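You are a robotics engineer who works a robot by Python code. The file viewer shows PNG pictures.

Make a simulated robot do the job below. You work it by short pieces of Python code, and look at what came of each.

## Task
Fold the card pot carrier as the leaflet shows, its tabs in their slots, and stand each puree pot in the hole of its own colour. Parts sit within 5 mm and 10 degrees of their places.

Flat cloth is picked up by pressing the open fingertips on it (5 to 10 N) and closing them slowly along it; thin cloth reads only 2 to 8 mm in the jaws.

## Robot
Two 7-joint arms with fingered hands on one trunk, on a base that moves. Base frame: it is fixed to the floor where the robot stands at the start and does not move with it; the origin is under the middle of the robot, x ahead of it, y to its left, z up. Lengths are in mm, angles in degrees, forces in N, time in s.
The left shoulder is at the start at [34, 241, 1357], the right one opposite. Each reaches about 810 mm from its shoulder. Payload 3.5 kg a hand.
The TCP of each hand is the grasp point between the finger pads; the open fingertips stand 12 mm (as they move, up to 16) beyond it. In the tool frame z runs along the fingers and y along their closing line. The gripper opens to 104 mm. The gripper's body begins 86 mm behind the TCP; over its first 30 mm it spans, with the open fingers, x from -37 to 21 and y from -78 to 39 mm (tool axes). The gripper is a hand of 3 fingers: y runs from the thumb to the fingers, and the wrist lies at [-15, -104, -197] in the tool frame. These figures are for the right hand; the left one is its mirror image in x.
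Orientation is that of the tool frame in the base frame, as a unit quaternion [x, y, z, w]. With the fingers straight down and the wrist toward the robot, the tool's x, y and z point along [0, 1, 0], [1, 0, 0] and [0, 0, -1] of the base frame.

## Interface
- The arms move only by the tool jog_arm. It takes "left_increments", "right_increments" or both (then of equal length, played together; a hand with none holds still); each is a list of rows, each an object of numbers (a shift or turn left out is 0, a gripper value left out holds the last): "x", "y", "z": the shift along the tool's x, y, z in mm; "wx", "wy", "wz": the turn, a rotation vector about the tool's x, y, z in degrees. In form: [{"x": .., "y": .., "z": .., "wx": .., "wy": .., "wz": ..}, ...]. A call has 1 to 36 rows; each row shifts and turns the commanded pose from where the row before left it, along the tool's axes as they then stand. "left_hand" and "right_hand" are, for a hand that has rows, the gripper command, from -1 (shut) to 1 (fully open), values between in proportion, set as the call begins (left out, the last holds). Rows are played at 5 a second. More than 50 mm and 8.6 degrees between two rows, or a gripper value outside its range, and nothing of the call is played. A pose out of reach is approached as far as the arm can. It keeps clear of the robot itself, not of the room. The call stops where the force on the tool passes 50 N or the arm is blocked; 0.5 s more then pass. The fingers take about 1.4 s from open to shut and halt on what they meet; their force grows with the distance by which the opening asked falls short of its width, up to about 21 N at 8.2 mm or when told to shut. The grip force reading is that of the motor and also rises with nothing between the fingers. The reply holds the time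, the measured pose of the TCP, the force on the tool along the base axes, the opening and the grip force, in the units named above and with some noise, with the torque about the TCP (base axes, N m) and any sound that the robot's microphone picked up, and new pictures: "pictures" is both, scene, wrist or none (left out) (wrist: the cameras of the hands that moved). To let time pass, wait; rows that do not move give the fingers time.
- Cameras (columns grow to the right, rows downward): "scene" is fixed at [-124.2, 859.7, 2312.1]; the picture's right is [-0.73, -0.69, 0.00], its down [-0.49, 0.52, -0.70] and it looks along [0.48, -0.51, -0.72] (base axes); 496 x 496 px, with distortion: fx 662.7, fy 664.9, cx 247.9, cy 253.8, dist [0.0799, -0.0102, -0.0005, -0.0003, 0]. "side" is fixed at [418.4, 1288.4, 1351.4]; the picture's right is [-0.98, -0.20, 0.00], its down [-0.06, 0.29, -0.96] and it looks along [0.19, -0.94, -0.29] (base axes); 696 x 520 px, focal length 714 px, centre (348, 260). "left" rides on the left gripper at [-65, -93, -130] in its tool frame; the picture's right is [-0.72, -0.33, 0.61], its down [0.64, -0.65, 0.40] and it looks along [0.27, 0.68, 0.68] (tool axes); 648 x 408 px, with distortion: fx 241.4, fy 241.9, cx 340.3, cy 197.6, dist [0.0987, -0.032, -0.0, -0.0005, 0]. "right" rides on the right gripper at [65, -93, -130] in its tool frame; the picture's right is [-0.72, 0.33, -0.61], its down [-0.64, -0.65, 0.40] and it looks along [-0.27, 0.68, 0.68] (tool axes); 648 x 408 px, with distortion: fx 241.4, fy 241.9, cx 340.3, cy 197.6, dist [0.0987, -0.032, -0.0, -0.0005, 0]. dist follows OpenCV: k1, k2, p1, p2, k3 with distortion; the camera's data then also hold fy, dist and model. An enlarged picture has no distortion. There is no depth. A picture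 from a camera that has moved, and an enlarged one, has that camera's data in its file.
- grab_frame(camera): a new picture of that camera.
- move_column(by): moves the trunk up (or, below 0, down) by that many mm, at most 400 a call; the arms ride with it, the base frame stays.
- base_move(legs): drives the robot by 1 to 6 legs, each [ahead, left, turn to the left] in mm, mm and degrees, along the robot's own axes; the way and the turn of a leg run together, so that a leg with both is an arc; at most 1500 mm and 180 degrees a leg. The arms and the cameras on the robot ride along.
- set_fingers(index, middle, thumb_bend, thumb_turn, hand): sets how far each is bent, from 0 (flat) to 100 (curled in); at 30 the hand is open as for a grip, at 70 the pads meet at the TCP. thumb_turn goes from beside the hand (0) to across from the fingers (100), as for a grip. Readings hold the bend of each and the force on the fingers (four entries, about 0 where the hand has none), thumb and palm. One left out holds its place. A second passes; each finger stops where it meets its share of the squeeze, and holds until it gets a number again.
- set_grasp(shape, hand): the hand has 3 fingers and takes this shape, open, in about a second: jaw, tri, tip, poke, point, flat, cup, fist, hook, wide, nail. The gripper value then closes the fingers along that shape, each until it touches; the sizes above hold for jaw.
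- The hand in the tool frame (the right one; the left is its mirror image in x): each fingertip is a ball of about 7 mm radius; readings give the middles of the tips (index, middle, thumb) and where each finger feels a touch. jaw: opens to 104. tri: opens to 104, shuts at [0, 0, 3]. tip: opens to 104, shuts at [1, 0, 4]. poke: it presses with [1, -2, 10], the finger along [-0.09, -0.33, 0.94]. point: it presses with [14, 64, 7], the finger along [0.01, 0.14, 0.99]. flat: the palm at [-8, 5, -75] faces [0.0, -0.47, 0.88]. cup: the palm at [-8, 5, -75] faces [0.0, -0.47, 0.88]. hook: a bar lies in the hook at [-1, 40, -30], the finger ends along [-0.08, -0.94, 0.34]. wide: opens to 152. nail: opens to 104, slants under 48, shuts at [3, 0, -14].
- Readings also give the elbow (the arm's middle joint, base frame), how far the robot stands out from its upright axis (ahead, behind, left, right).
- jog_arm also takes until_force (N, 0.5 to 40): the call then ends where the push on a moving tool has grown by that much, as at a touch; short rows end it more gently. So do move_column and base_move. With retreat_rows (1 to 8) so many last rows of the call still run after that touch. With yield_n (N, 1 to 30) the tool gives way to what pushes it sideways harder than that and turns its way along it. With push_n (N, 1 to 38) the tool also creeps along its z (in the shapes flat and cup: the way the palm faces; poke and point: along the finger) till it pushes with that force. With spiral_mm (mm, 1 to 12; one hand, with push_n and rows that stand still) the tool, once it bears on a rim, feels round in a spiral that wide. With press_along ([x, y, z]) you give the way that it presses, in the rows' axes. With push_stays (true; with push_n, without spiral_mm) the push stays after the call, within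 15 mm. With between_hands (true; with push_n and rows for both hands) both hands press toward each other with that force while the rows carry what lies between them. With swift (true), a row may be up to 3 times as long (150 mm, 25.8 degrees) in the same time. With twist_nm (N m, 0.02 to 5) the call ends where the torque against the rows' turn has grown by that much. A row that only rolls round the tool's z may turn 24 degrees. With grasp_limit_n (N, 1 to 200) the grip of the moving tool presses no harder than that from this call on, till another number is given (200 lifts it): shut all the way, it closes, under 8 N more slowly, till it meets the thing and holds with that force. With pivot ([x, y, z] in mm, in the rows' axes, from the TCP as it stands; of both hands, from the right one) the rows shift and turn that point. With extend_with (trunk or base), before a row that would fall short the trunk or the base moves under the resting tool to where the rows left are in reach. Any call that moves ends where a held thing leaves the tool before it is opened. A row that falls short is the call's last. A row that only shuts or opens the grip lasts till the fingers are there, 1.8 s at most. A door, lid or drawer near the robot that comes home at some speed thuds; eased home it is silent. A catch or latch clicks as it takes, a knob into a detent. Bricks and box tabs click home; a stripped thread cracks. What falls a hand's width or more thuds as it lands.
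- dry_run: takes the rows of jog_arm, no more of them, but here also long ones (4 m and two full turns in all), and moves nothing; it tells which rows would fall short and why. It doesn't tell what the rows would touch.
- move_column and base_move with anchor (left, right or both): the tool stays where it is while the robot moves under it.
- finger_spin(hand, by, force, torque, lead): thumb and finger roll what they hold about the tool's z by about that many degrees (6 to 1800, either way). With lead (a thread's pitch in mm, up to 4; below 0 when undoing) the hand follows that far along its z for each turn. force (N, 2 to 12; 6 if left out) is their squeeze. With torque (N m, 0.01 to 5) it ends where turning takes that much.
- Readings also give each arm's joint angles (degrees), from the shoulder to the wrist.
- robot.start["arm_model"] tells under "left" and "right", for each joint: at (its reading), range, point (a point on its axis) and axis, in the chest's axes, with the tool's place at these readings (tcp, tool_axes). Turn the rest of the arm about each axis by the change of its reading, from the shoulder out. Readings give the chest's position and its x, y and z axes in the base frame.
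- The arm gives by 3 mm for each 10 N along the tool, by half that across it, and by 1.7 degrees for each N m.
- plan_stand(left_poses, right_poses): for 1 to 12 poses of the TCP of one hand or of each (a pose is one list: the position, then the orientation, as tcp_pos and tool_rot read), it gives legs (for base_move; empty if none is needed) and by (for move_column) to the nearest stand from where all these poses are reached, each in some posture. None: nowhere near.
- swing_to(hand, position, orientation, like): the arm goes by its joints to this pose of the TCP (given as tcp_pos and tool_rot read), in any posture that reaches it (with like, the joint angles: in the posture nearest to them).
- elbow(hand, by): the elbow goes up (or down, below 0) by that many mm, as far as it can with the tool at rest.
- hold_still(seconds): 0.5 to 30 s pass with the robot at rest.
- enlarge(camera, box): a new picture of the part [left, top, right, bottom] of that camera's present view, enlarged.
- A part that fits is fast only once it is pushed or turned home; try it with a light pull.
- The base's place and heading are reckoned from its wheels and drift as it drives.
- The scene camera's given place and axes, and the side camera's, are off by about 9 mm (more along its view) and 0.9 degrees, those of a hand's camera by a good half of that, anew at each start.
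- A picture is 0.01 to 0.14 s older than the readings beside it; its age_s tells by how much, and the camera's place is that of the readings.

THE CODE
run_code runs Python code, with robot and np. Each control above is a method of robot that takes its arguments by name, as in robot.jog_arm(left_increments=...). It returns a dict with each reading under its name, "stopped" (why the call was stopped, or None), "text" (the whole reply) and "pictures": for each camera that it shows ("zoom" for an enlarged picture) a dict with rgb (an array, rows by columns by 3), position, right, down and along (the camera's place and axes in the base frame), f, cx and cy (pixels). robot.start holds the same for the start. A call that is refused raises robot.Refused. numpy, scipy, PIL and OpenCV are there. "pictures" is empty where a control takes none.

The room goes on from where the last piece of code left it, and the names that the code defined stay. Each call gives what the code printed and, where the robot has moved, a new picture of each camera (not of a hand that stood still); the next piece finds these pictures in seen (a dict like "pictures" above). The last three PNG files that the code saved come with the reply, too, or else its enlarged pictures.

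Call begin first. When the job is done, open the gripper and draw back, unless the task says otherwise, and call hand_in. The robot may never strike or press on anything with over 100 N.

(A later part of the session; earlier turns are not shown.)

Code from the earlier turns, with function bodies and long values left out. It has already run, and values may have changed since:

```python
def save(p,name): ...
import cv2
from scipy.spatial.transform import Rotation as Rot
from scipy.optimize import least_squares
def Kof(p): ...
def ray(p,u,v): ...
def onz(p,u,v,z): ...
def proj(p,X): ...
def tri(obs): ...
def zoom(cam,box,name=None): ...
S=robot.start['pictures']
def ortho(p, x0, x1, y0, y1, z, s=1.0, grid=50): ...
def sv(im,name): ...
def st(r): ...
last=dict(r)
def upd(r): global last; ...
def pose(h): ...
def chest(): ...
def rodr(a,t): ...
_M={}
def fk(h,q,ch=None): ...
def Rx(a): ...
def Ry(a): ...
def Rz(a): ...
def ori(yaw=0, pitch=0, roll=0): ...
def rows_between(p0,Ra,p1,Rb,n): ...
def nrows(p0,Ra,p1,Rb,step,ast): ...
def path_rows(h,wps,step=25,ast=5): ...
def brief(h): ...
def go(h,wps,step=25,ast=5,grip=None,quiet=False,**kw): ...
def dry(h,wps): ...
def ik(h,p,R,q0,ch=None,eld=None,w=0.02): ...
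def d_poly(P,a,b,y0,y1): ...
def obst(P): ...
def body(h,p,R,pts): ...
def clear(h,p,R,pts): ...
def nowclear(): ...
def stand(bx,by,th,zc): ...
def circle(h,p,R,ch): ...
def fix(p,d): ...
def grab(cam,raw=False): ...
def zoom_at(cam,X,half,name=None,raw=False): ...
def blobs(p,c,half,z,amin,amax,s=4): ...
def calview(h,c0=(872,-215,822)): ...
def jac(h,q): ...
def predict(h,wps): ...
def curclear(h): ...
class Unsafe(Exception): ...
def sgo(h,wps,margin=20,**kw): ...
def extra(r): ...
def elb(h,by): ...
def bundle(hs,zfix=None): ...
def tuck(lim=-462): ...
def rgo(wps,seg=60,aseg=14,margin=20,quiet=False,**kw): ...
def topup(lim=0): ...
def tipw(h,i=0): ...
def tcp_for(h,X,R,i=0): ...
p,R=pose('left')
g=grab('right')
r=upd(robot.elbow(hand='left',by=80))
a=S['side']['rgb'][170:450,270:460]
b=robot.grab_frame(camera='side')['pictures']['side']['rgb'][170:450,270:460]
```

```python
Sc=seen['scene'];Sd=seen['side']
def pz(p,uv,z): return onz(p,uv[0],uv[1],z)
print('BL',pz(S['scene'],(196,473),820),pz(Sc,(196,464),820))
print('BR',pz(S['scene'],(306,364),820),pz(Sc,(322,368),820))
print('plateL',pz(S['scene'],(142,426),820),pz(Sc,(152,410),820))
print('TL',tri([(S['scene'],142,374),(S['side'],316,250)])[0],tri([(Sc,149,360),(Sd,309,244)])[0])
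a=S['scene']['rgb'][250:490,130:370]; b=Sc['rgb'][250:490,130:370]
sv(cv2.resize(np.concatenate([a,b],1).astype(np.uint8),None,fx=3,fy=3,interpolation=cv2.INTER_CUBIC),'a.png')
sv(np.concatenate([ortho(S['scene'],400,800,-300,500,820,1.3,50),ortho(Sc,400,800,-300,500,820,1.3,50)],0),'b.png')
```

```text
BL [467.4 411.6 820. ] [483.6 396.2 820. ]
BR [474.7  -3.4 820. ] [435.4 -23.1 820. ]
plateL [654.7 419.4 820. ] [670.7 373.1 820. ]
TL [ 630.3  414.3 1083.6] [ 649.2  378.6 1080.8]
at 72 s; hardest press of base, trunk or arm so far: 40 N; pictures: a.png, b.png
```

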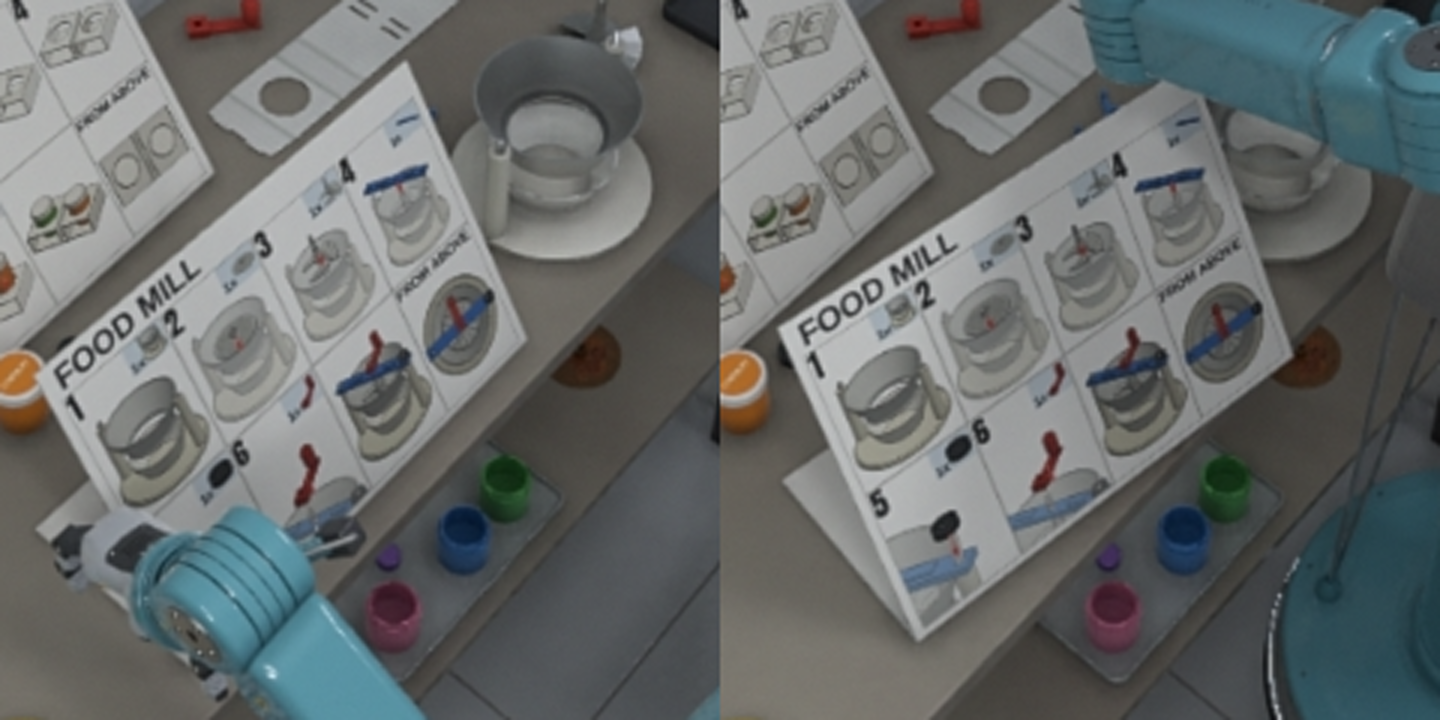

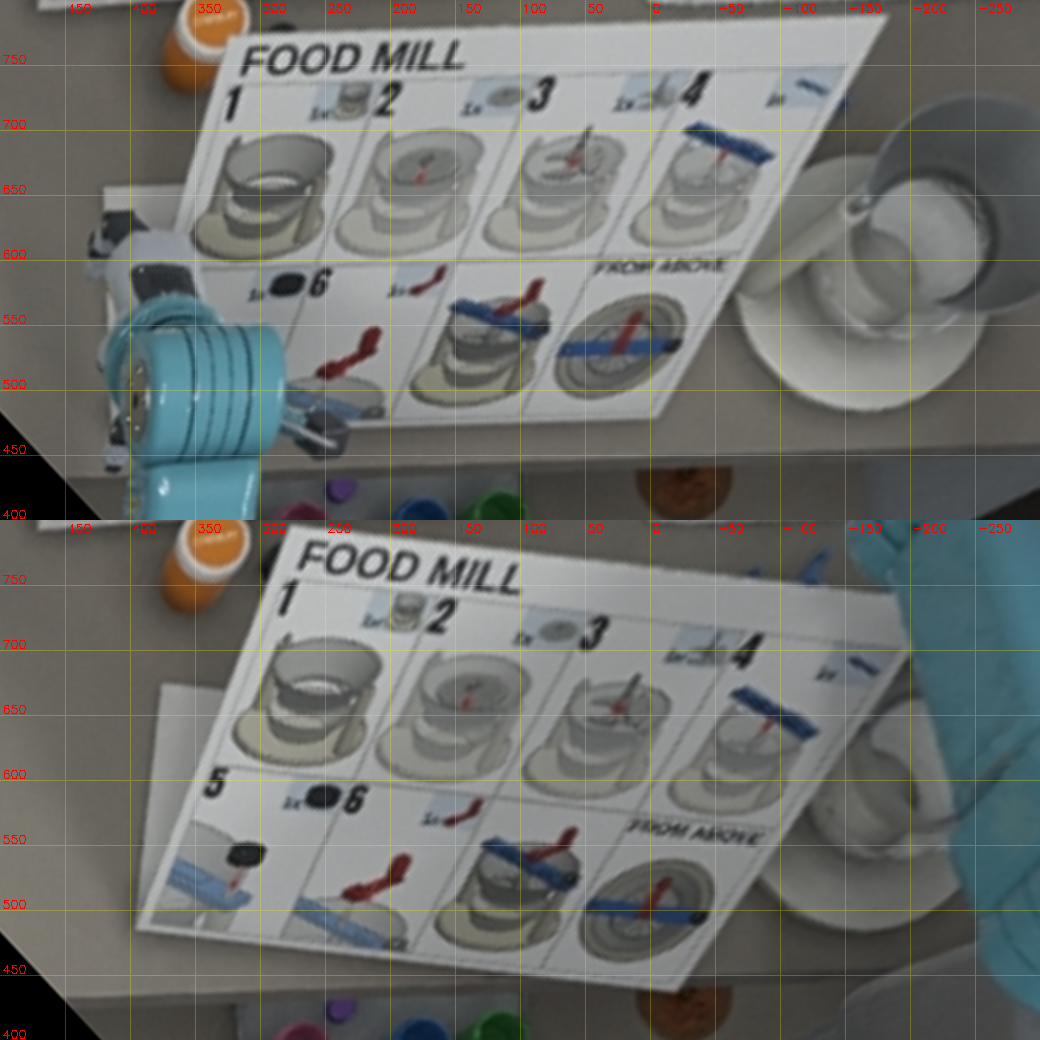

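```python
from scipy.spatial import cKDTree
def quadpts(BL,BR,TL,TR):
    BL,BR,TL,TR=[np.array(a,float) for a in (BL,BR,TL,TR)]
    return np.array([(BL*(1-s)+BR*s)*(1-t)+(TL*(1-s)+TR*s)*t for s in np.linspace(0,1,60) for t in np.linspace(0,1,44)])
LEAF=cKDTree(quadpts((500,398,820),(452,-27,820),(652,381,1084),(603,-44,1084)))
def obst(P):
    o={}
    o['millleaf']=LEAF.query(P)[0]
    o['potleaf']=d_poly(P,(840,820),(990,1084),50,485)
    o['mill']=np.hypot(np.maximum(0,np.hypot(P[:,0]-597,P[:,1]+168)-100),np.maximum(0,P[:,2]-962))
    o['wallR']=P[:,1]+605-0.03*(P[:,0]-200)
    o['wallB']=1060-P[:,0]
    return o
nowclear()
sgo('left',[([860,-190,1060],None),([800,-80,1190],ori(-10,20,0))])
rgo([([850,-370,1080],ori(0,15,0))]); tuck()
nowclear()
```

```text
clear left {'millleaf': 49, 'potleaf': 243, 'mill': 117, 'wallR': 285, 'wallB': 168}
  clear right {'millleaf': 301, 'potleaf': 409, 'mill': 155, 'wallR': 58, 'wallB': 189}
  >> hardest press of base, trunk or arm so far: 40 N
  >> stops so far: 1
L t 75.0 p [800.0, -79.9, 1191.3] F [0.6, -0.1, -0.2] w 0.2 ff 0.0 el [543.9, 227.4, 1309.2] q [94.3, 46.2, -83.0, 122.2, 41.9, -73.8, 71.2] 
   elbow forecast [ 545.4  225.7 1311.4] min clear millleaf 175
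  >> hardest press of base, trunk or arm so far: 40 N
  >> stops so far: 1
R t 76.9 p [849.5, -369.4, 1080.7] F [0.4, 0.4, -0.5] w 103.8 ff 0.1 el [511.4, -507.8, 1075.1] q [38.4, 12.4, -24.1, 107.4, 3.6, -86.7, 26.5] 
    {'millleaf': 276, 'potleaf': 421, 'mill': 207, 'wallR': 23, 'wallB': 210}
  clear left {'millleaf': 176, 'potleaf': 284, 'mill': 292, 'wallR': 442, 'wallB': 264}
  clear right {'millleaf': 276, 'potleaf': 422, 'mill': 161, 'wallR': 72, 'wallB': 210}
at 78 s; hardest press of base, trunk or arm so far: 40 N; pictures: scene, right, left, side
```

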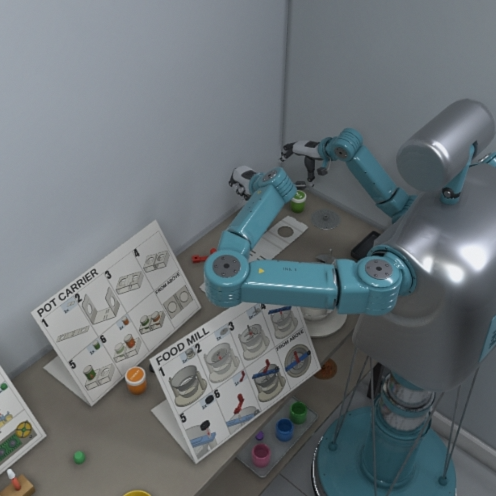

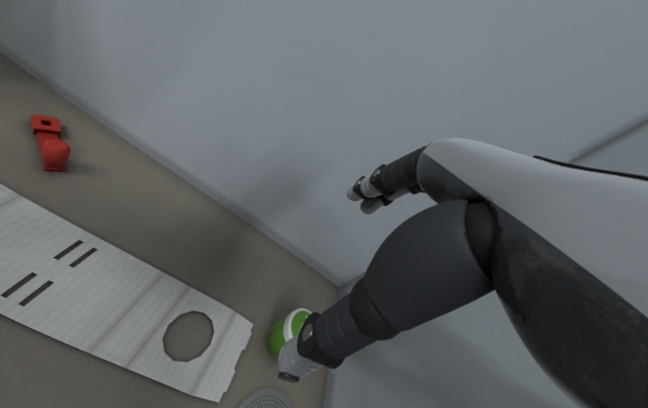

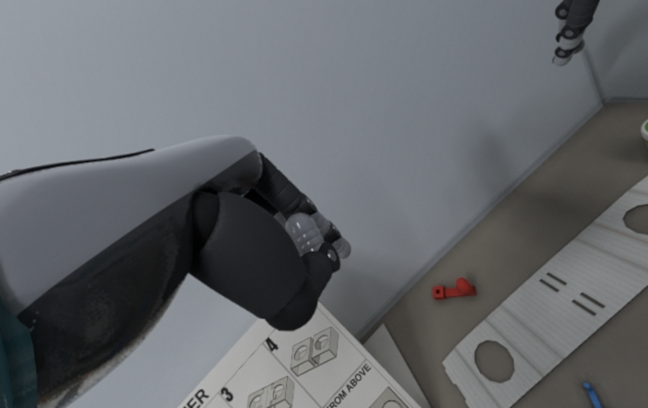

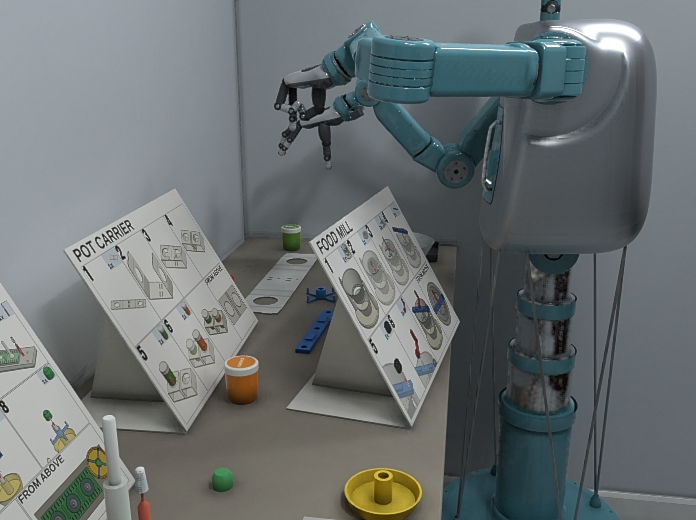

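```python
def extra(r):
    for l in r['text'].split('\n'):
        k=l.split(':')[0]
        if (k not in robot.start and 'joints allow' not in k and 'so far' not in k) or k=='stopped': print('  >>',l)
r=upd(robot.base_move(legs=[[-280,90,0]])); extra(r); print(r['stopped'],r['robot x, y, heading']); nowclear(); brief('left'); brief('right')
sgo('left',[([400,60,1120],ori(-10,0,0))])
```

```text
None [-0.2, -124.3, 0.1]
  clear left {'millleaf': 194, 'potleaf': 501, 'mill': 300, 'wallR': 539, 'wallB': 544}
  clear right {'millleaf': 223, 'potleaf': 516, 'mill': 173, 'wallR': 168, 'wallB': 488}
L t 80.3 p [523.1, 8.9, 1190.5] F [-1.4, -0.6, 0.2] w 0.2 ff 0.1 el [265.7, 317.1, 1309.4] q [94.0, 46.3, -83.2, 122.5, 41.0, -73.8, 71.5] 
R t 80.3 p [571.4, -280.0, 1079.2] F [-0.2, -0.3, -0.7] w 103.8 ff 0.0 el [218.6, -368.0, 1060.9] q [34.8, 2.3, -14.9, 107.4, -3.2, -86.8, 14.9] 
L t 82.2 p [398.9, 63.6, 1118.9] F [0.2, 0.2, 0.5] w 0.2 ff 0.1 el [215.2, 361.9, 1301.3] q [91.8, 59.3, -84.8, 138.3, 57.5, -80.0, 71.0] 
   elbow forecast [ 217.8  360.2 1301.7] min clear millleaf 225
at 82 s; hardest press of base, trunk or arm so far: 40 N; pictures: scene, right, left, side
```

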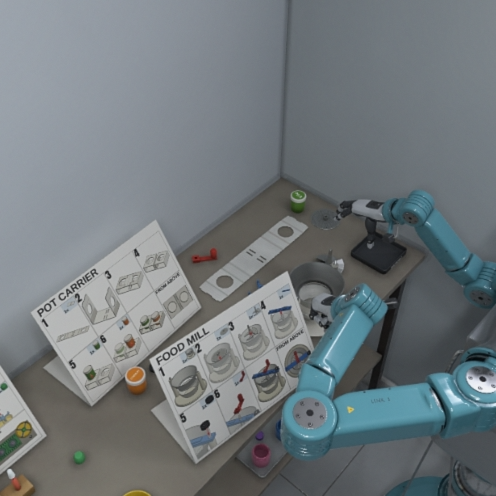

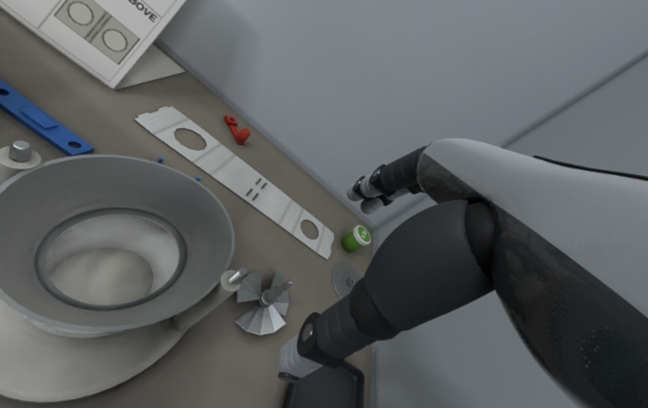

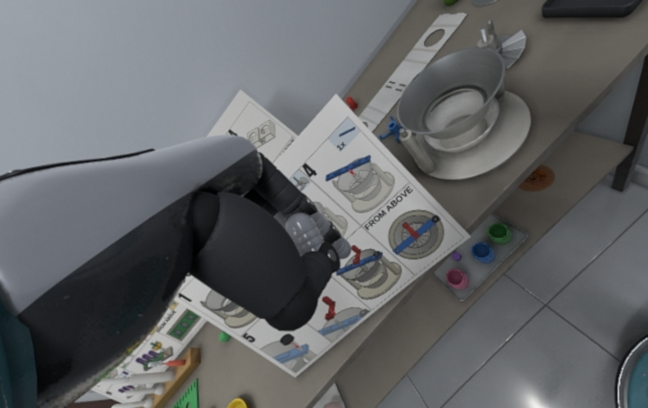

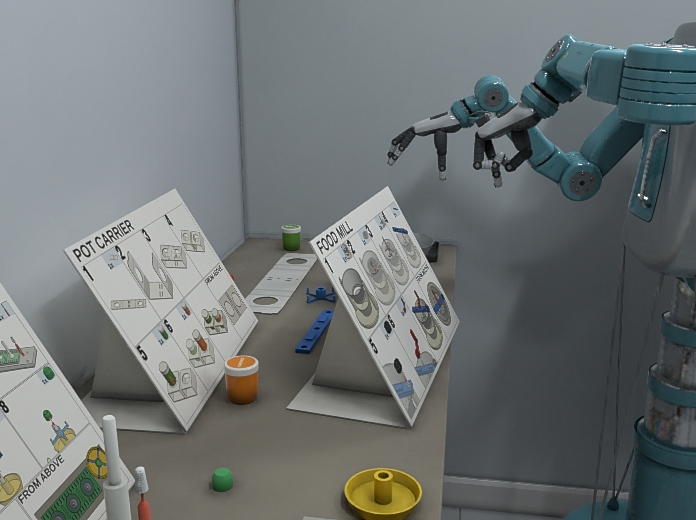

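```python
g=grab('left')
print('BR',onz(g,470,237,822),'BL',onz(g,296,377,822),'TR',onz(g,336,94,1082))
print('card holes',onz(g,434,38,821))
sv(ortho(g,380,760,-320,120,822,2.2,20),'a.png')
```

```text
BR [452.1 -21.3 822. ] BL [497.5 393.8 822. ] TR [ 599.9  -39.4 1082. ]
card holes [ 869.6 -357.   821. ]
at 82 s; hardest press of base, trunk or arm so far: 40 N; pictures: a.png
```

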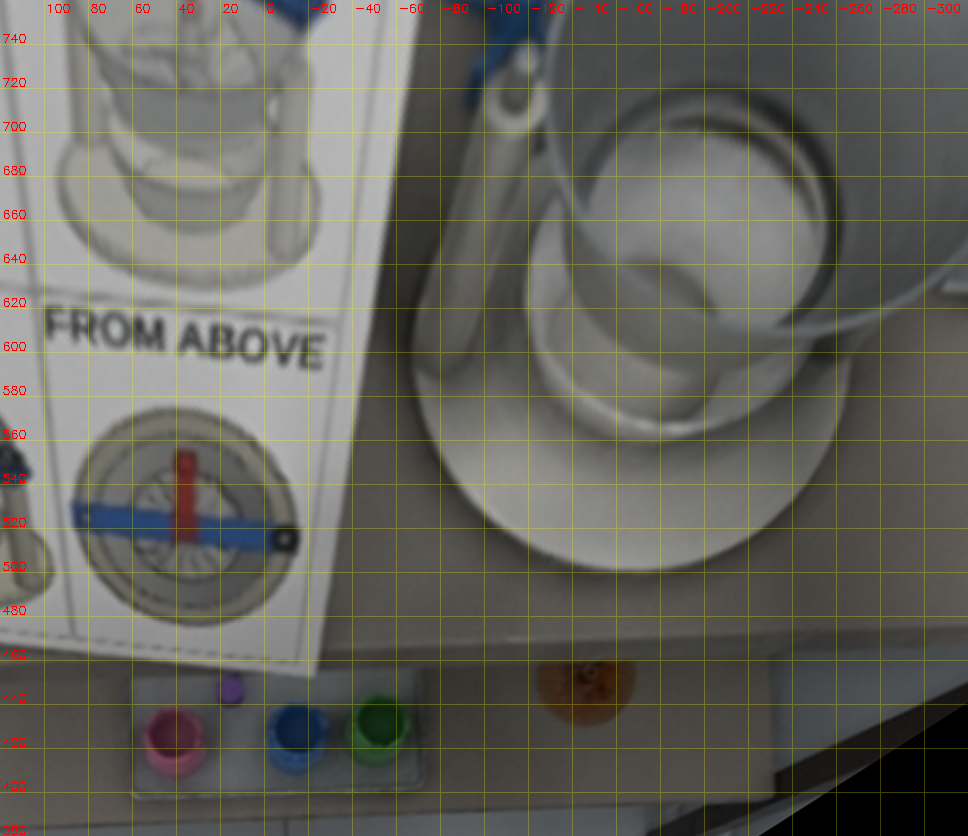

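```python
R=ori(0,35,0)
print(last['left_fingertips'])
sgo('left',[([410,10,1000],ori(0,20,0)),(tcp_for('left',[435,5,845],R),R)])
p,_=pose('left')
r=go('left',[(p+[24+36,0,0],None)],step=2.5,until_force=8)
print(tipw('left'))
p,_=pose('left'); go('left',[(p+[-40,0,40],None)])
```

```text
[[-1.9, -1.2, 2.1], [9.1, -4.0, -47.1], [-5.5, -3.8, -41.0]]
L t 85.2 p [435.0, 5.2, 848.8] F [0.1, -0.5, -0.4] w 0.2 ff 0.1 el [226.0, 250.4, 1108.7] q [49.8, 31.1, -113.0, 99.9, -36.2, -83.0, 119.4] 
   elbow forecast [ 228.8  251.1 1109.6] min clear millleaf 85
  >> left_touch: [[-4.2, 2.8, 11.4], -, -]
L t 90.5 p [493.6, 3.9, 850.1] F [-0.8, -0.1, 0.8] w 0.2 ff 0.0 el [247.0, 237.7, 1118.7] q [54.3, 28.3, -111.4, 91.0, -31.4, -74.5, 121.0] 
[494.8   2.  847.3]
L t 91.6 p [453.6, 2.7, 889.2] F [0.2, 0.3, 1.1] w 0.2 ff 0.1 el [242.2, 262.4, 1132.5] q [55.6, 33.3, -112.2, 106.8, -31.2, -83.8, 115.4]
at 92 s; hardest press of base, trunk or arm so far: 40 N; pictures: scene, left, side
```

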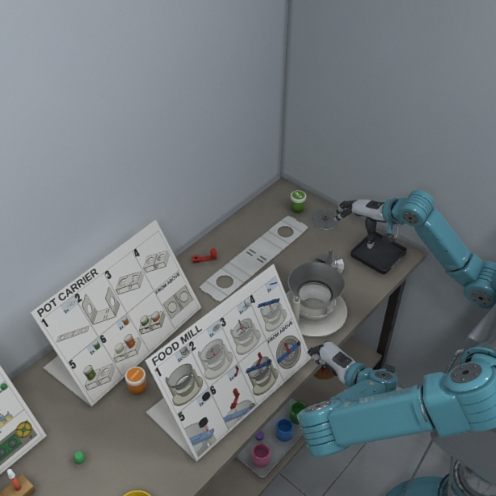

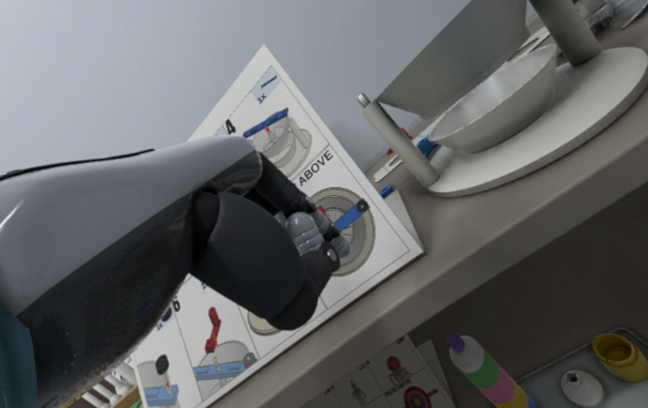

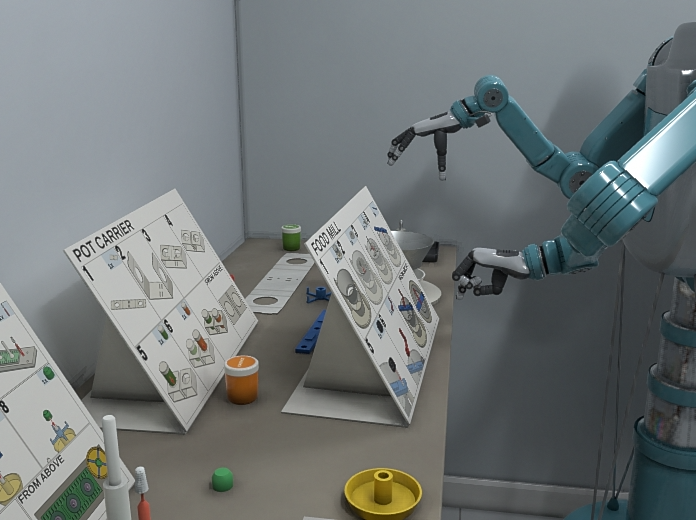

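```python
g=grab('left')
BR=onz(g,425,252,822); TR=onz(g,264,43,1082); print('BR',BR,'TR',TR)
Sc=seen['scene']
print('BL',pz(Sc,(195,461),820),'plateL',pz(Sc,(146,412),820))
LEAF=cKDTree(quadpts((505,395,820),(490,-24,820),(657,390,1084),(642,-30,1084)))
R=ori(0,45,0)
E=BR+(TR-BR)*(1015-822)/260; print('edge',E)
sgo('left',[([470,-30,1000],ori(0,40,0)),(tcp_for('left',E+[-40,-32,25],R),R),(tcp_for('left',E+[8,-32,-3],R),R)],margin=10)
zoom_at('left',E,80,'a.png');
```

```text
BR [490.8 -33.9 822. ] TR [ 640.7  -37.1 1082. ]
BL [490.9 392.7 820. ] plateL [677.5 387.2 820. ]
edge [ 602.1  -36.3 1015. ]
L t 94.7 p [609.2, -66.1, 1013.6] F [1.1, 0.7, 0.0] w 0.2 ff 0.0 el [304.4, 196.2, 1177.1] q [69.2, 20.2, -100.7, 89.5, -20.6, -73.5, 106.4] 
   elbow forecast [ 304.9  194.5 1179.2] min clear millleaf 55
at 95 s; hardest press of base, trunk or arm so far: 40 N; pictures: scene, left, side, a.png
```

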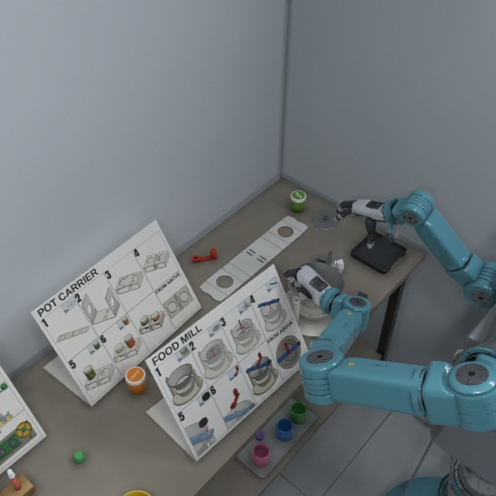

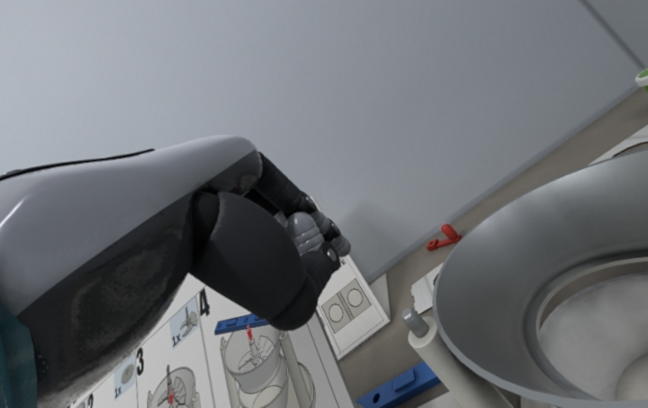

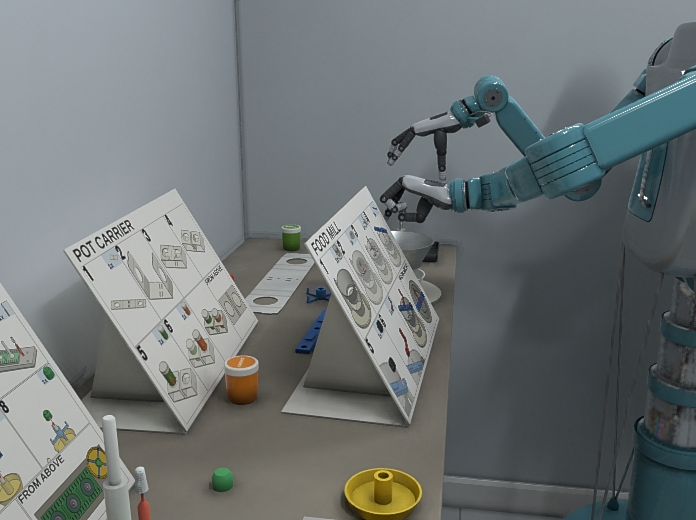

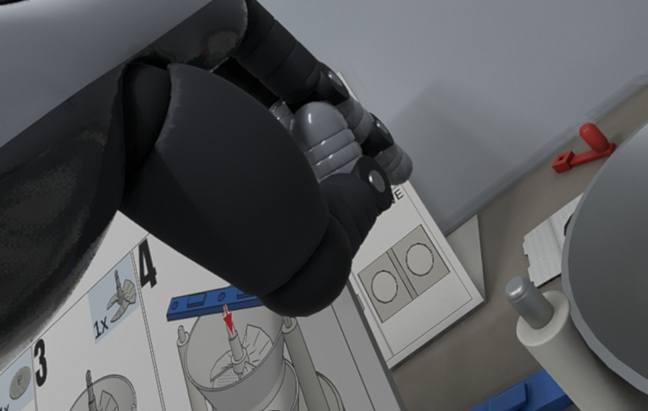

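```python
p,_=pose('left')
go('left',[(p+[5,0,-2],None)])
p,_=pose('left')
r=go('left',[(p+[0,70,0],None)],step=2.5,until_force=8)
print(tipw('left'))
p,_=pose('left'); go('left',[(p+[0,-15,0],None),(p+[-80,-15,50],None),([400,60,1120],ori(-10,0,0))])
```

```text
L t 95.3 p [613.3, -65.5, 1012.5] F [0.5, -0.4, -0.4] w 0.2 ff 0.0 el [303.4, 191.6, 1177.2] q [69.0, 19.6, -100.5, 87.8, -20.8, -72.3, 106.8] 
  >> left_touch: [[2.8, 1.2, -5.6], -, -]
L t 101.3 p [613.5, 3.2, 1012.2] F [-0.8, -1.9, 0.3] w 0.2 ff 0.1 el [285.6, 249.1, 1189.3] q [70.3, 31.1, -102.1, 94.1, -23.0, -67.9, 109.9] 
[ 614.3    1.8 1010.1]
L t 104.9 p [399.5, 61.1, 1119.1] F [0.0, -0.5, 0.0] w 0.2 ff 0.1 el [217.2, 361.8, 1308.4] q [93.8, 59.3, -87.4, 138.3, 57.2, -79.0, 71.7]
at 105 s; hardest press of base, trunk or arm so far: 40 N; pictures: scene, left, side
```

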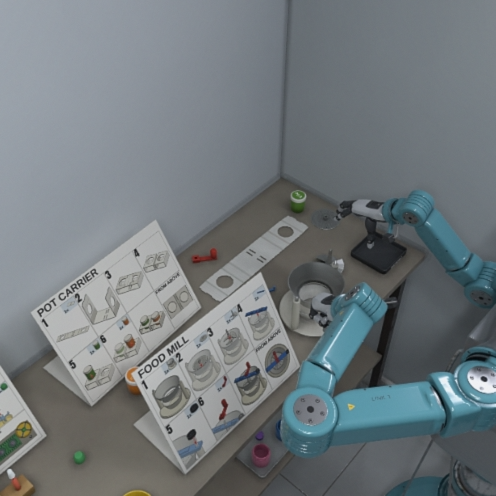

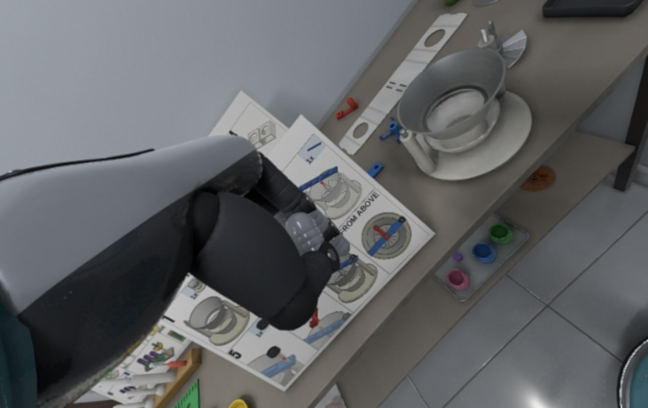

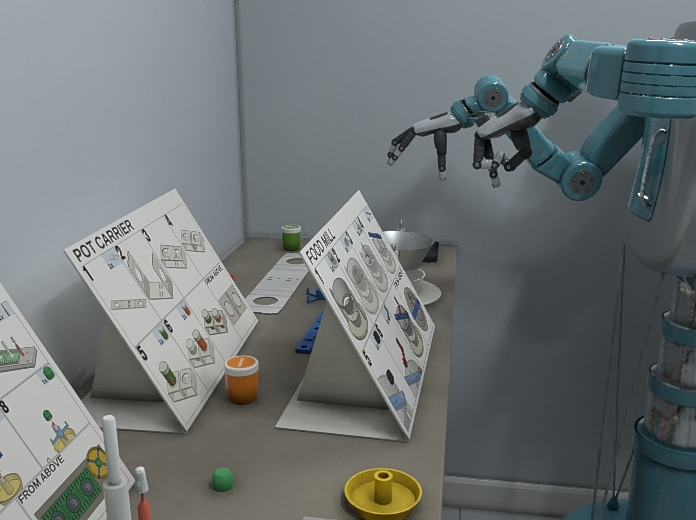

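```python
g=grab('left'); Sc=seen['scene']; Sd=seen['side']
BR=onz(g,435,234,822); BL=onz(g,284,391,822); TR=onz(g,301,115,1082); print(BR,BL,TR)
print('scene BL',pz(S['scene'],(196,473),820),pz(Sc,(185,474),820))
print('side BL',pz(S['side'],(425,434),820),pz(Sd,(410,439),820),'plate',pz(S['side'],(291,423),820),pz(Sd,(276,426),820))
print('TR scene',pz(S['scene'],(265,270),1082),pz(Sc,(260,272),1082),'TL',pz(S['scene'],(142,374),1082),pz(Sc,(133,374),1082))
sv(np.concatenate([ortho(S['scene'],400,850,-300,520,820,1.3,50),ortho(Sc,400,850,-300,520,820,1.3,50)],0),'b.png')
```

```text
[497.5  10.  822. ] [499.7 432.4 822. ] [ 649.6    8.9 1082. ]
scene BL [467.4 411.6 820. ] [484.5 431.  820. ]
side BL [493.8 388.2 820. ] [513.  405.8 820. ] plate [688.3 397.4 820. ] [707.2 410.  820. ]
TR scene [ 627.2    0.5 1082. ] [ 631.8   14.3 1082. ] TL [ 614.9  415.1 1082. ] [ 629.3  428.6 1082. ]
at 105 s; hardest press of base, trunk or arm so far: 40 N; pictures: b.png
```

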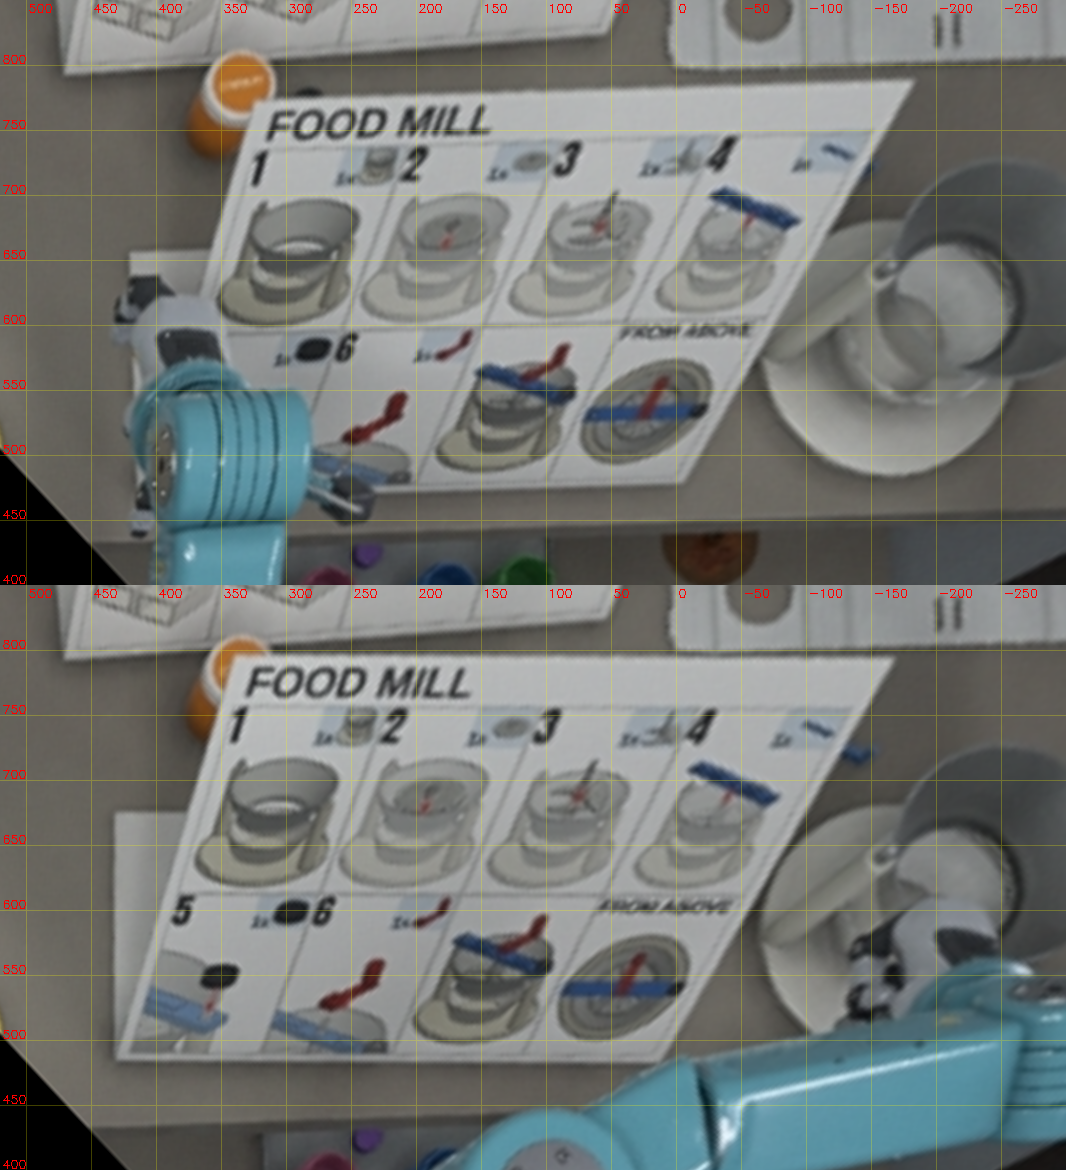

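```python
LEAF=cKDTree(quadpts((499,432,820),(497,8,820),(652,432,1084),(650,7,1084)))
def ikq3(h,p,R,q3,ch,q0):
    rg=_M[h][5]
    def f(q):
        pp,RR,pts,_=fk(h,q,ch)
        return np.concatenate([pp-p,200*Rot.from_matrix(R.T@RR).as_rotvec(),[0.3*(q[2]-q3)]])
    s=least_squares(f,np.clip(q0,rg[:,0]+1,rg[:,1]-1),bounds=(rg[:,0],rg[:,1]),max_nfev=40)
    pp,RR,pts,_=fk(h,s.x,ch)
    c=clear(h,pp,RR,pts)
    return min(c.values()),int(np.linalg.norm(s.fun[:6])),int(s.x[3]),s.x
LP=[([834,-352,831],ori(-35,0,-15)),([865,-170,831],ori(-10,0,-5)),([865,-250,831],ori(-20,0,-15)),([865,-130,826],ori(0,0,5)),([865,-250,900],ori(0,0,-10)),([865,-315,860],ori(0,0,-35))]
RP=[([872,-415,826],ori(0,0,5)),([866,-230,860],ori(0,0,35)),([866,-310,860],ori(0,0,30)),([834,-193,831],ori(35,0,15)),([865,-375,831],ori(20,0,15))]
for sd in [(275,-215,0,1300),(275,-215,0,1265),(280,-225,-6,1290),(280,-225,-6,1260),(280,-230,-11,1270),(280,-230,-11,1240)]:
    ch=stand(*sd); print(sd)
    for q3,q0 in [(-30,[45,5,-30,60,5,-65,30]),(-100,[75,5,-100,60,40,-50,75])]:
        print('  L q3',q3,[ikq3('left',np.array(p,float),R,q3,ch,np.array(q0,float))[:3] for p,R in LP])
    print('  R',[(int(circle('right',np.array(p,float),R,ch)[0]),circle('right',np.array(p,float),R,ch)[1][:2]) for p,R in RP])
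```

```text
(275, -215, 0, 1300)
  L q3 -30 [(45, 21, 11), (13, 0, 51), (46, 0, 24), (22, 0, 52), (65, 0, 55), (27, 0, 34)]
  L q3 -100 [(45, 21, 11), (-12, 0, 51), (35, 0, 24), (-9, 0, 52), (50, 0, 55), (35, 0, 34)]
  R [(530, [78, 17]), (538, [75, 61]), (525, [87, 24]), (567, [27, 27]), (550, [67, 19])]
(275, -215, 0, 1265)
  L q3 -30 [(46, 4, 14), (1, 0, 62), (25, 0, 44), (11, 0, 62), (32, 0, 63), (15, 0, 50)]
  L q3 -100 [(47, 4, 11), (-27, 0, 62), (-5, 0, 44), (-27, 0, 62), (33, 0, 63), (8, 0, 50)]
  R [(508, [77, 6]), (516, [75, 48]), (502, [87, 14]), (546, [27, 27]), (529, [67, 5])]
(280, -225, -6, 1290)
  L q3 -30 [(40, 0, 32), (-6, 0, 68), (17, 0, 53), (3, 0, 68), (33, 0, 71), (16, 0, 57)]
  L q3 -100 [(45, 0, 32), (-13, 0, 68), (-3, 0, 53), (-16, 0, 68), (40, 0, 71), (4, 0, 57)]
  R [(541, [70, 16]), (552, [75, 65]), (537, [75, 24]), (582, []), (562, [59, 20])]
(280, -225, -6, 1260)
  L q3 -30 [(24, 0, 46), (-17, 0, 75), (0, 0, 62), (-9, 0, 76), (10, 0, 77), (4, 0, 66)]
  L q3 -100 [(8, 0, 46), (-17, 0, 75), (-16, 0, 62), (-21, 0, 76), (27, 0, 77), (-14, 0, 66)]
  R [(523, [70, 6]), (533, [74, 52]), (518, [74, 14]), (565, [27, 27]), (544, [59, 6])]
(280, -230, -11, 1270)
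  L q3 -30 [(16, 0, 55), (-25, 0, 80), (-10, 0, 68), (-19, 0, 81), (0, 0, 83), (4, 0, 72)]
  L q3 -100 [(1, 0, 55), (-7, 0, 80), (-5, 0, 68), (-10, 0, 81), (34, 0, 83), (-11, 0, 72)]
  R [(548, [67, 18]), (559, [69, 69]), (544, [69, 26]), (590, []), (569, [55, 24])]
(280, -230, -11, 1240)
  L q3 -30 [(-16, 0, 63), (-41, 0, 86), (-30, 0, 75), (-35, 0, 87), (-18, 0, 87), (-16, 0, 79)]
  L q3 -100 [(-17, 0, 63), (-11, 0, 86), (-16, 0, 75), (-14, 0, 87), (23, 0, 87), (-24, 0, 79)]
  R [(531, [66, 7]), (542, [68, 55]), (527, [68, 16]), (574, [27, 27]), (552, [55, 8])]
at 105 s; hardest press of base, trunk or arm so far: 40 N; pictures: none, as the robot has not moved
```

```python
LP=[([834,-352,831],ori(-35,0,-15)),([865,-170,831],ori(-20,0,-10)),([865,-250,831],ori(-20,0,-15)),([865,-100,826],ori(0,0,0)),([865,-220,900],ori(0,0,-15)),([865,-285,860],ori(0,0,-35))]
for sh in [0,50,80]:
    LEAF=cKDTree(quadpts((499,432+sh,820),(497,8+sh,820),(652,432+sh,1084),(650,7+sh,1084)))
    for sd in [(275,-215,0,1290),(278,-235,-3,1290),(278,-235,-3,1310)]:
        ch=stand(*sd); out=[]
        for p,R in LP:
            D,res=circle('left',np.array(p,float),R,ch); out.append((int(D),res[:5]))
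        print(sh,sd,out)
LEAF=cKDTree(quadpts((499,432,820),(497,8,820),(652,432,1084),(650,7,1084)))
sv(ortho(S['left'],430,850,300,760,820,2,20),'a.png')
sv(ortho(S['side'],430,850,200,700,820,2,20),'b.png')
```

```text
0 (275, -215, 0, 1290) [(602, []), (548, [9, -20, -35, -23, 5]), (572, [40, 30, 18, 19, 35]), (528, [9, -23, -43, -32, 0]), (519, [45, 14, -5, 23, 66]), (553, [20, 24, 5, 4, 30])]
0 (278, -235, -3, 1290) [(580, [47, 48, 50, 53, 56]), (531, [14, -23, -38, -23, 12]), (553, [28, 18, -2, 0, 33]), (511, [14, -22, -40, -30, 6]), (498, [27, 11, -13, 22, 70]), (534, [15, 17, -7, -7, 31])]
0 (278, -235, -3, 1310) [(592, []), (544, [17, -14, -32, -17, 13]), (565, [39, 31, 15, 18, 41]), (524, [16, -17, -40, -28, 7]), (509, [47, 19, -2, 29, 73]), (547, [20, 25, 7, 7, 36])]
50 (275, -215, 0, 1290) [(602, []), (548, [38, 24, 3, 3, 31]), (572, [40, 44, 49, 52, 60]), (528, [27, 17, -7, -9, 25]), (519, [45, 42, 23, 44, 84]), (553, [20, 24, 32, 34, 36])]
50 (278, -235, -3, 1290) [(580, [47, 48, 50, 53, 56]), (531, [28, 21, -4, -3, 34]), (553, [28, 35, 26, 27, 60]), (511, [19, 18, -11, -14, 28]), (498, [27, 35, 14, 39, 84]), (534, [15, 20, 20, 19, 36])]
50 (278, -235, -3, 1310) [(592, []), (544, [39, 31, 8, 9, 39]), (565, [39, 43, 48, 50, 60]), (524, [30, 25, -1, -3, 33]), (509, [47, 48, 26, 50, 84]), (547, [20, 25, 33, 36, 36])]
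80 (275, -215, 0, 1290) [(602, []), (548, [38, 39, 26, 24, 39]), (572, [40, 44, 49, 56, 60]), (528, [27, 42, 17, 13, 46]), (519, [45, 58, 31, 49, 84]), (553, [20, 24, 32, 36, 36])]
80 (278, -235, -3, 1290) [(580, [47, 48, 50, 53, 56]), (531, [28, 39, 18, 15, 39]), (553, [28, 35, 46, 46, 60]), (511, [19, 38, 12, 7, 47]), (498, [27, 52, 20, 42, 84]), (534, [15, 20, 31, 33, 36])]
80 (278, -235, -3, 1310) [(592, []), (544, [39, 39, 31, 30, 39]), (565, [39, 43, 51, 59, 60]), (524, [30, 43, 23, 20, 47]), (509, [47, 65, 34, 55, 84]), (547, [20, 25, 33, 36, 36])]
at 105 s; hardest press of base, trunk or arm so far: 40 N; pictures: a.png, b.png
```

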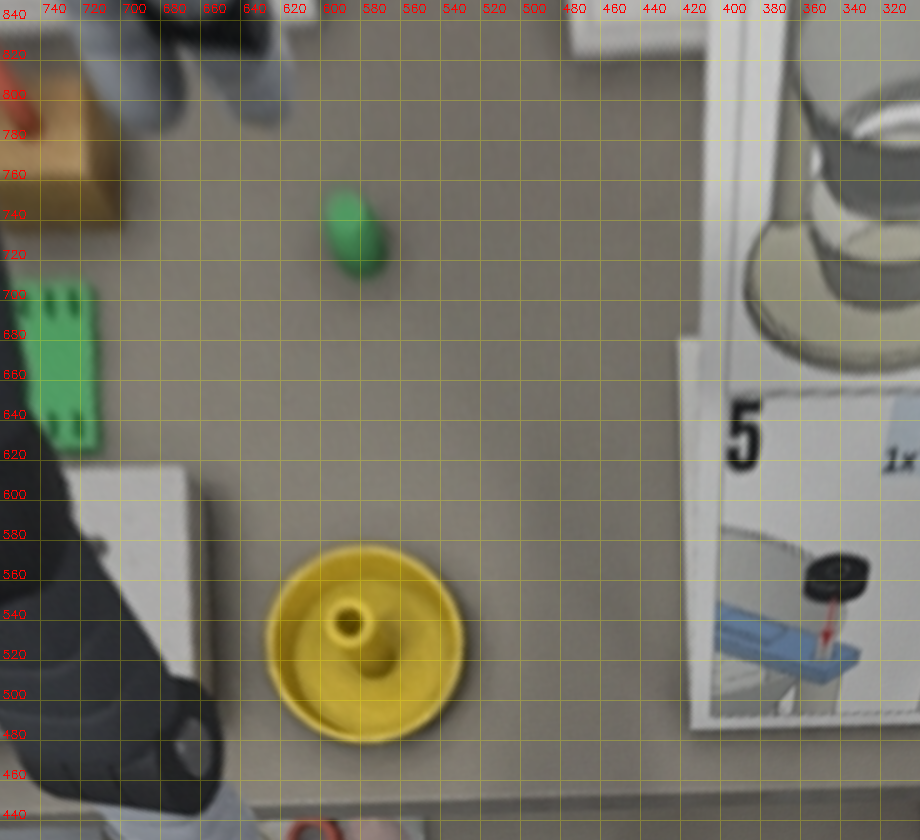

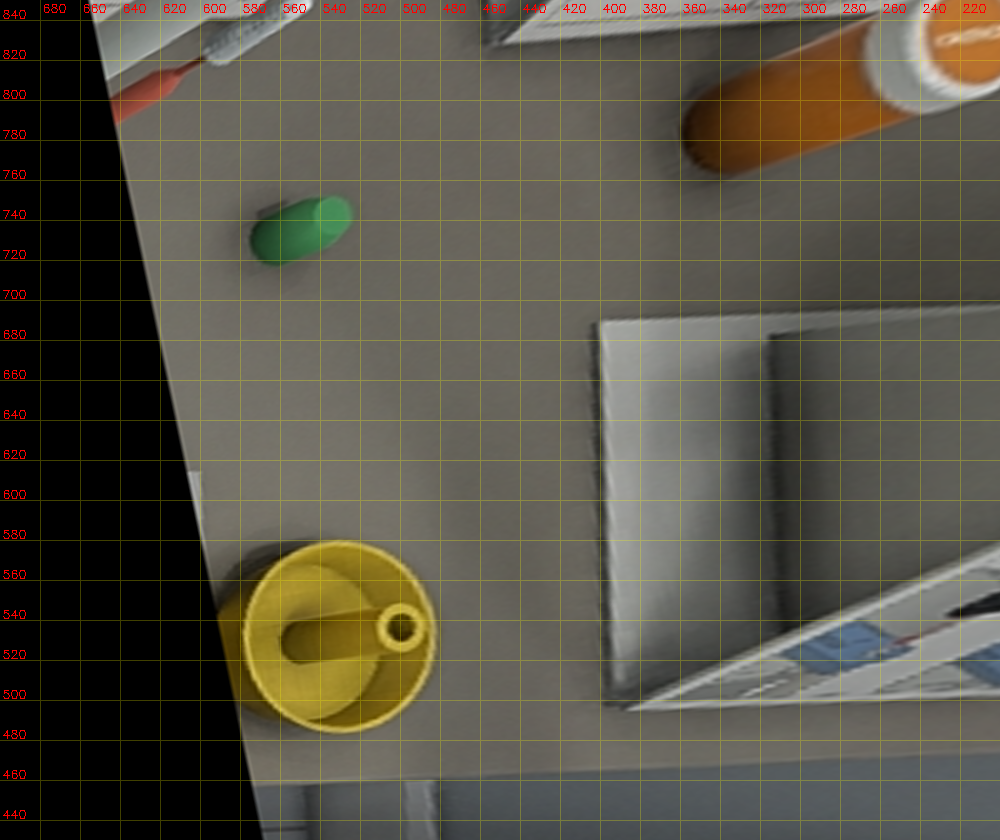

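```python
R=ori(0,45,0)
E=BR+(TR-BR)*(992-822)/260; print('edge',E)
sgo('left',[([480,0,1050],ori(0,40,0)),(tcp_for('left',E+[-40,-32,30],R),R),(tcp_for('left',E+[12,-30,-5],R),R)],margin=8)
p,_=pose('left')
r=go('left',[(p+[0,22+75,0],None)],step=3,until_force=8)
print(tipw('left'))
p,_=pose('left'); go('left',[(p+[0,-15,0],None),(p+[-80,-15,50],None),([400,100,1120],ori(-10,0,0))])
```

```text
edge [597.    9.3 992. ]
L t 108.5 p [604.9, -17.7, 988.5] F [-0.5, -1.2, 0.0] w 0.2 ff 0.1 el [289.0, 227.5, 1175.0] q [67.5, 26.5, -103.1, 90.5, -24.9, -70.3, 111.9] 
   elbow forecast [ 289.9  226.8 1176.8] min clear millleaf 50
  >> left_touch: [[2.6, 9.2, -16.2], -, -]
L t 115.5 p [604.6, 76.8, 988.8] F [0.0, 0.5, -1.2] w 0.2 ff 0.0 el [260.2, 293.1, 1199.5] q [69.9, 40.9, -106.1, 95.5, -29.2, -62.6, 118.1] 
[606.4  74.4 986.7]
L t 119.1 p [402.3, 101.0, 1120.6] F [0.1, 1.2, 0.3] w 0.2 ff 0.0 el [176.6, 385.2, 1324.2] q [104.4, 67.6, -98.4, 137.9, 60.3, -70.7, 66.2]
at 119 s; hardest press of base, trunk or arm so far: 40 N; pictures: scene, left, side
```

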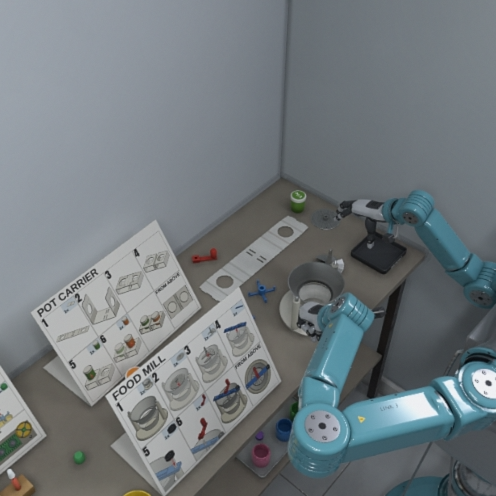

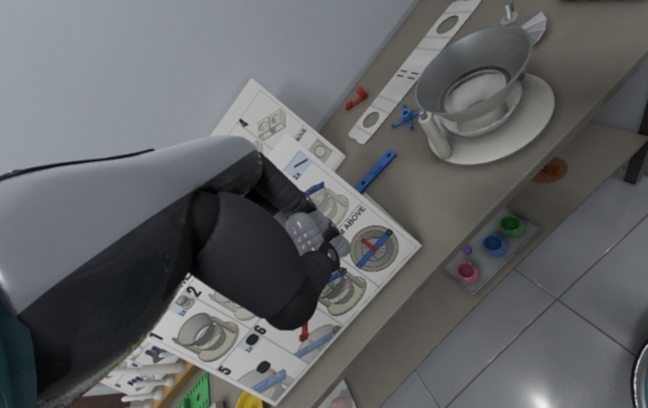

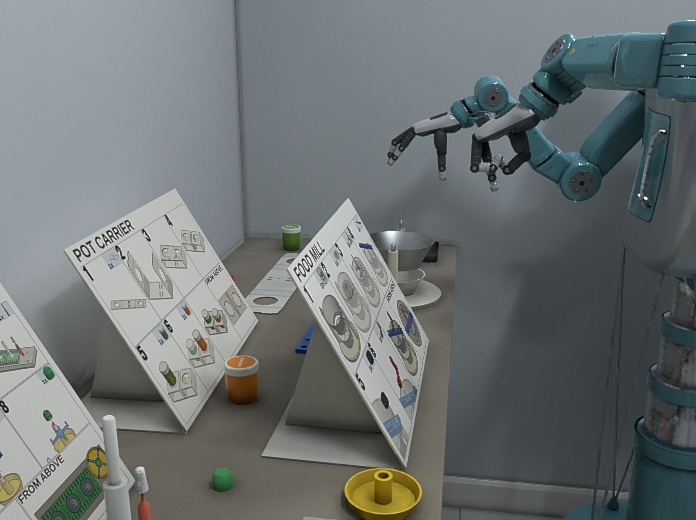

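```python
g=grab('left')
BR=onz(g,421,245,822); TR=onz(g,290,133,1082); print(BR,TR, onz(g,274,406,822))
LEAF=cKDTree(quadpts((497,508,820),(497,82,820),(650,508,1084),(650,82,1084)))
sgo('left',[([530,20,1180],ori(-10,15,0))]); tuck(-300); brief('right'); print(last['stands out'])
r=upd(robot.base_move(legs=[[255,-90,-2]])); extra(r); print(r['stopped'],r['robot x, y, heading']); nowclear()
```

```text
[505.2  79.7 822. ] [ 646.7   78.6 1082. ] [497.  504.5 822. ]
L t 121.0 p [529.0, 18.6, 1180.2] F [0.8, 0.9, -1.1] w 0.2 ff 0.0 el [263.6, 311.1, 1342.3] q [103.2, 46.1, -94.0, 117.2, 49.6, -66.9, 70.9] 
   elbow forecast [ 263.7  314.4 1344. ] min clear millleaf 208
R t 121.4 p [572.0, -280.0, 1080.8] F [0.1, 0.0, 0.4] w 103.8 ff 0.0 el [220.5, -367.6, 1059.1] q [34.6, 2.3, -14.9, 107.2, -3.2, -86.4, 15.0] 
[644.0, 240.0, 501.0, 300.0]
None [253.6, -217.7, -1.7]
  clear left {'millleaf': 216, 'potleaf': 287, 'mill': 280, 'wallR': 431, 'wallB': 268}
  clear right {'millleaf': 394, 'potleaf': 453, 'mill': 185, 'wallR': 59, 'wallB': 240}
at 124 s; hardest press of base, trunk or arm so far: 40 N; pictures: scene, right, left, side
```

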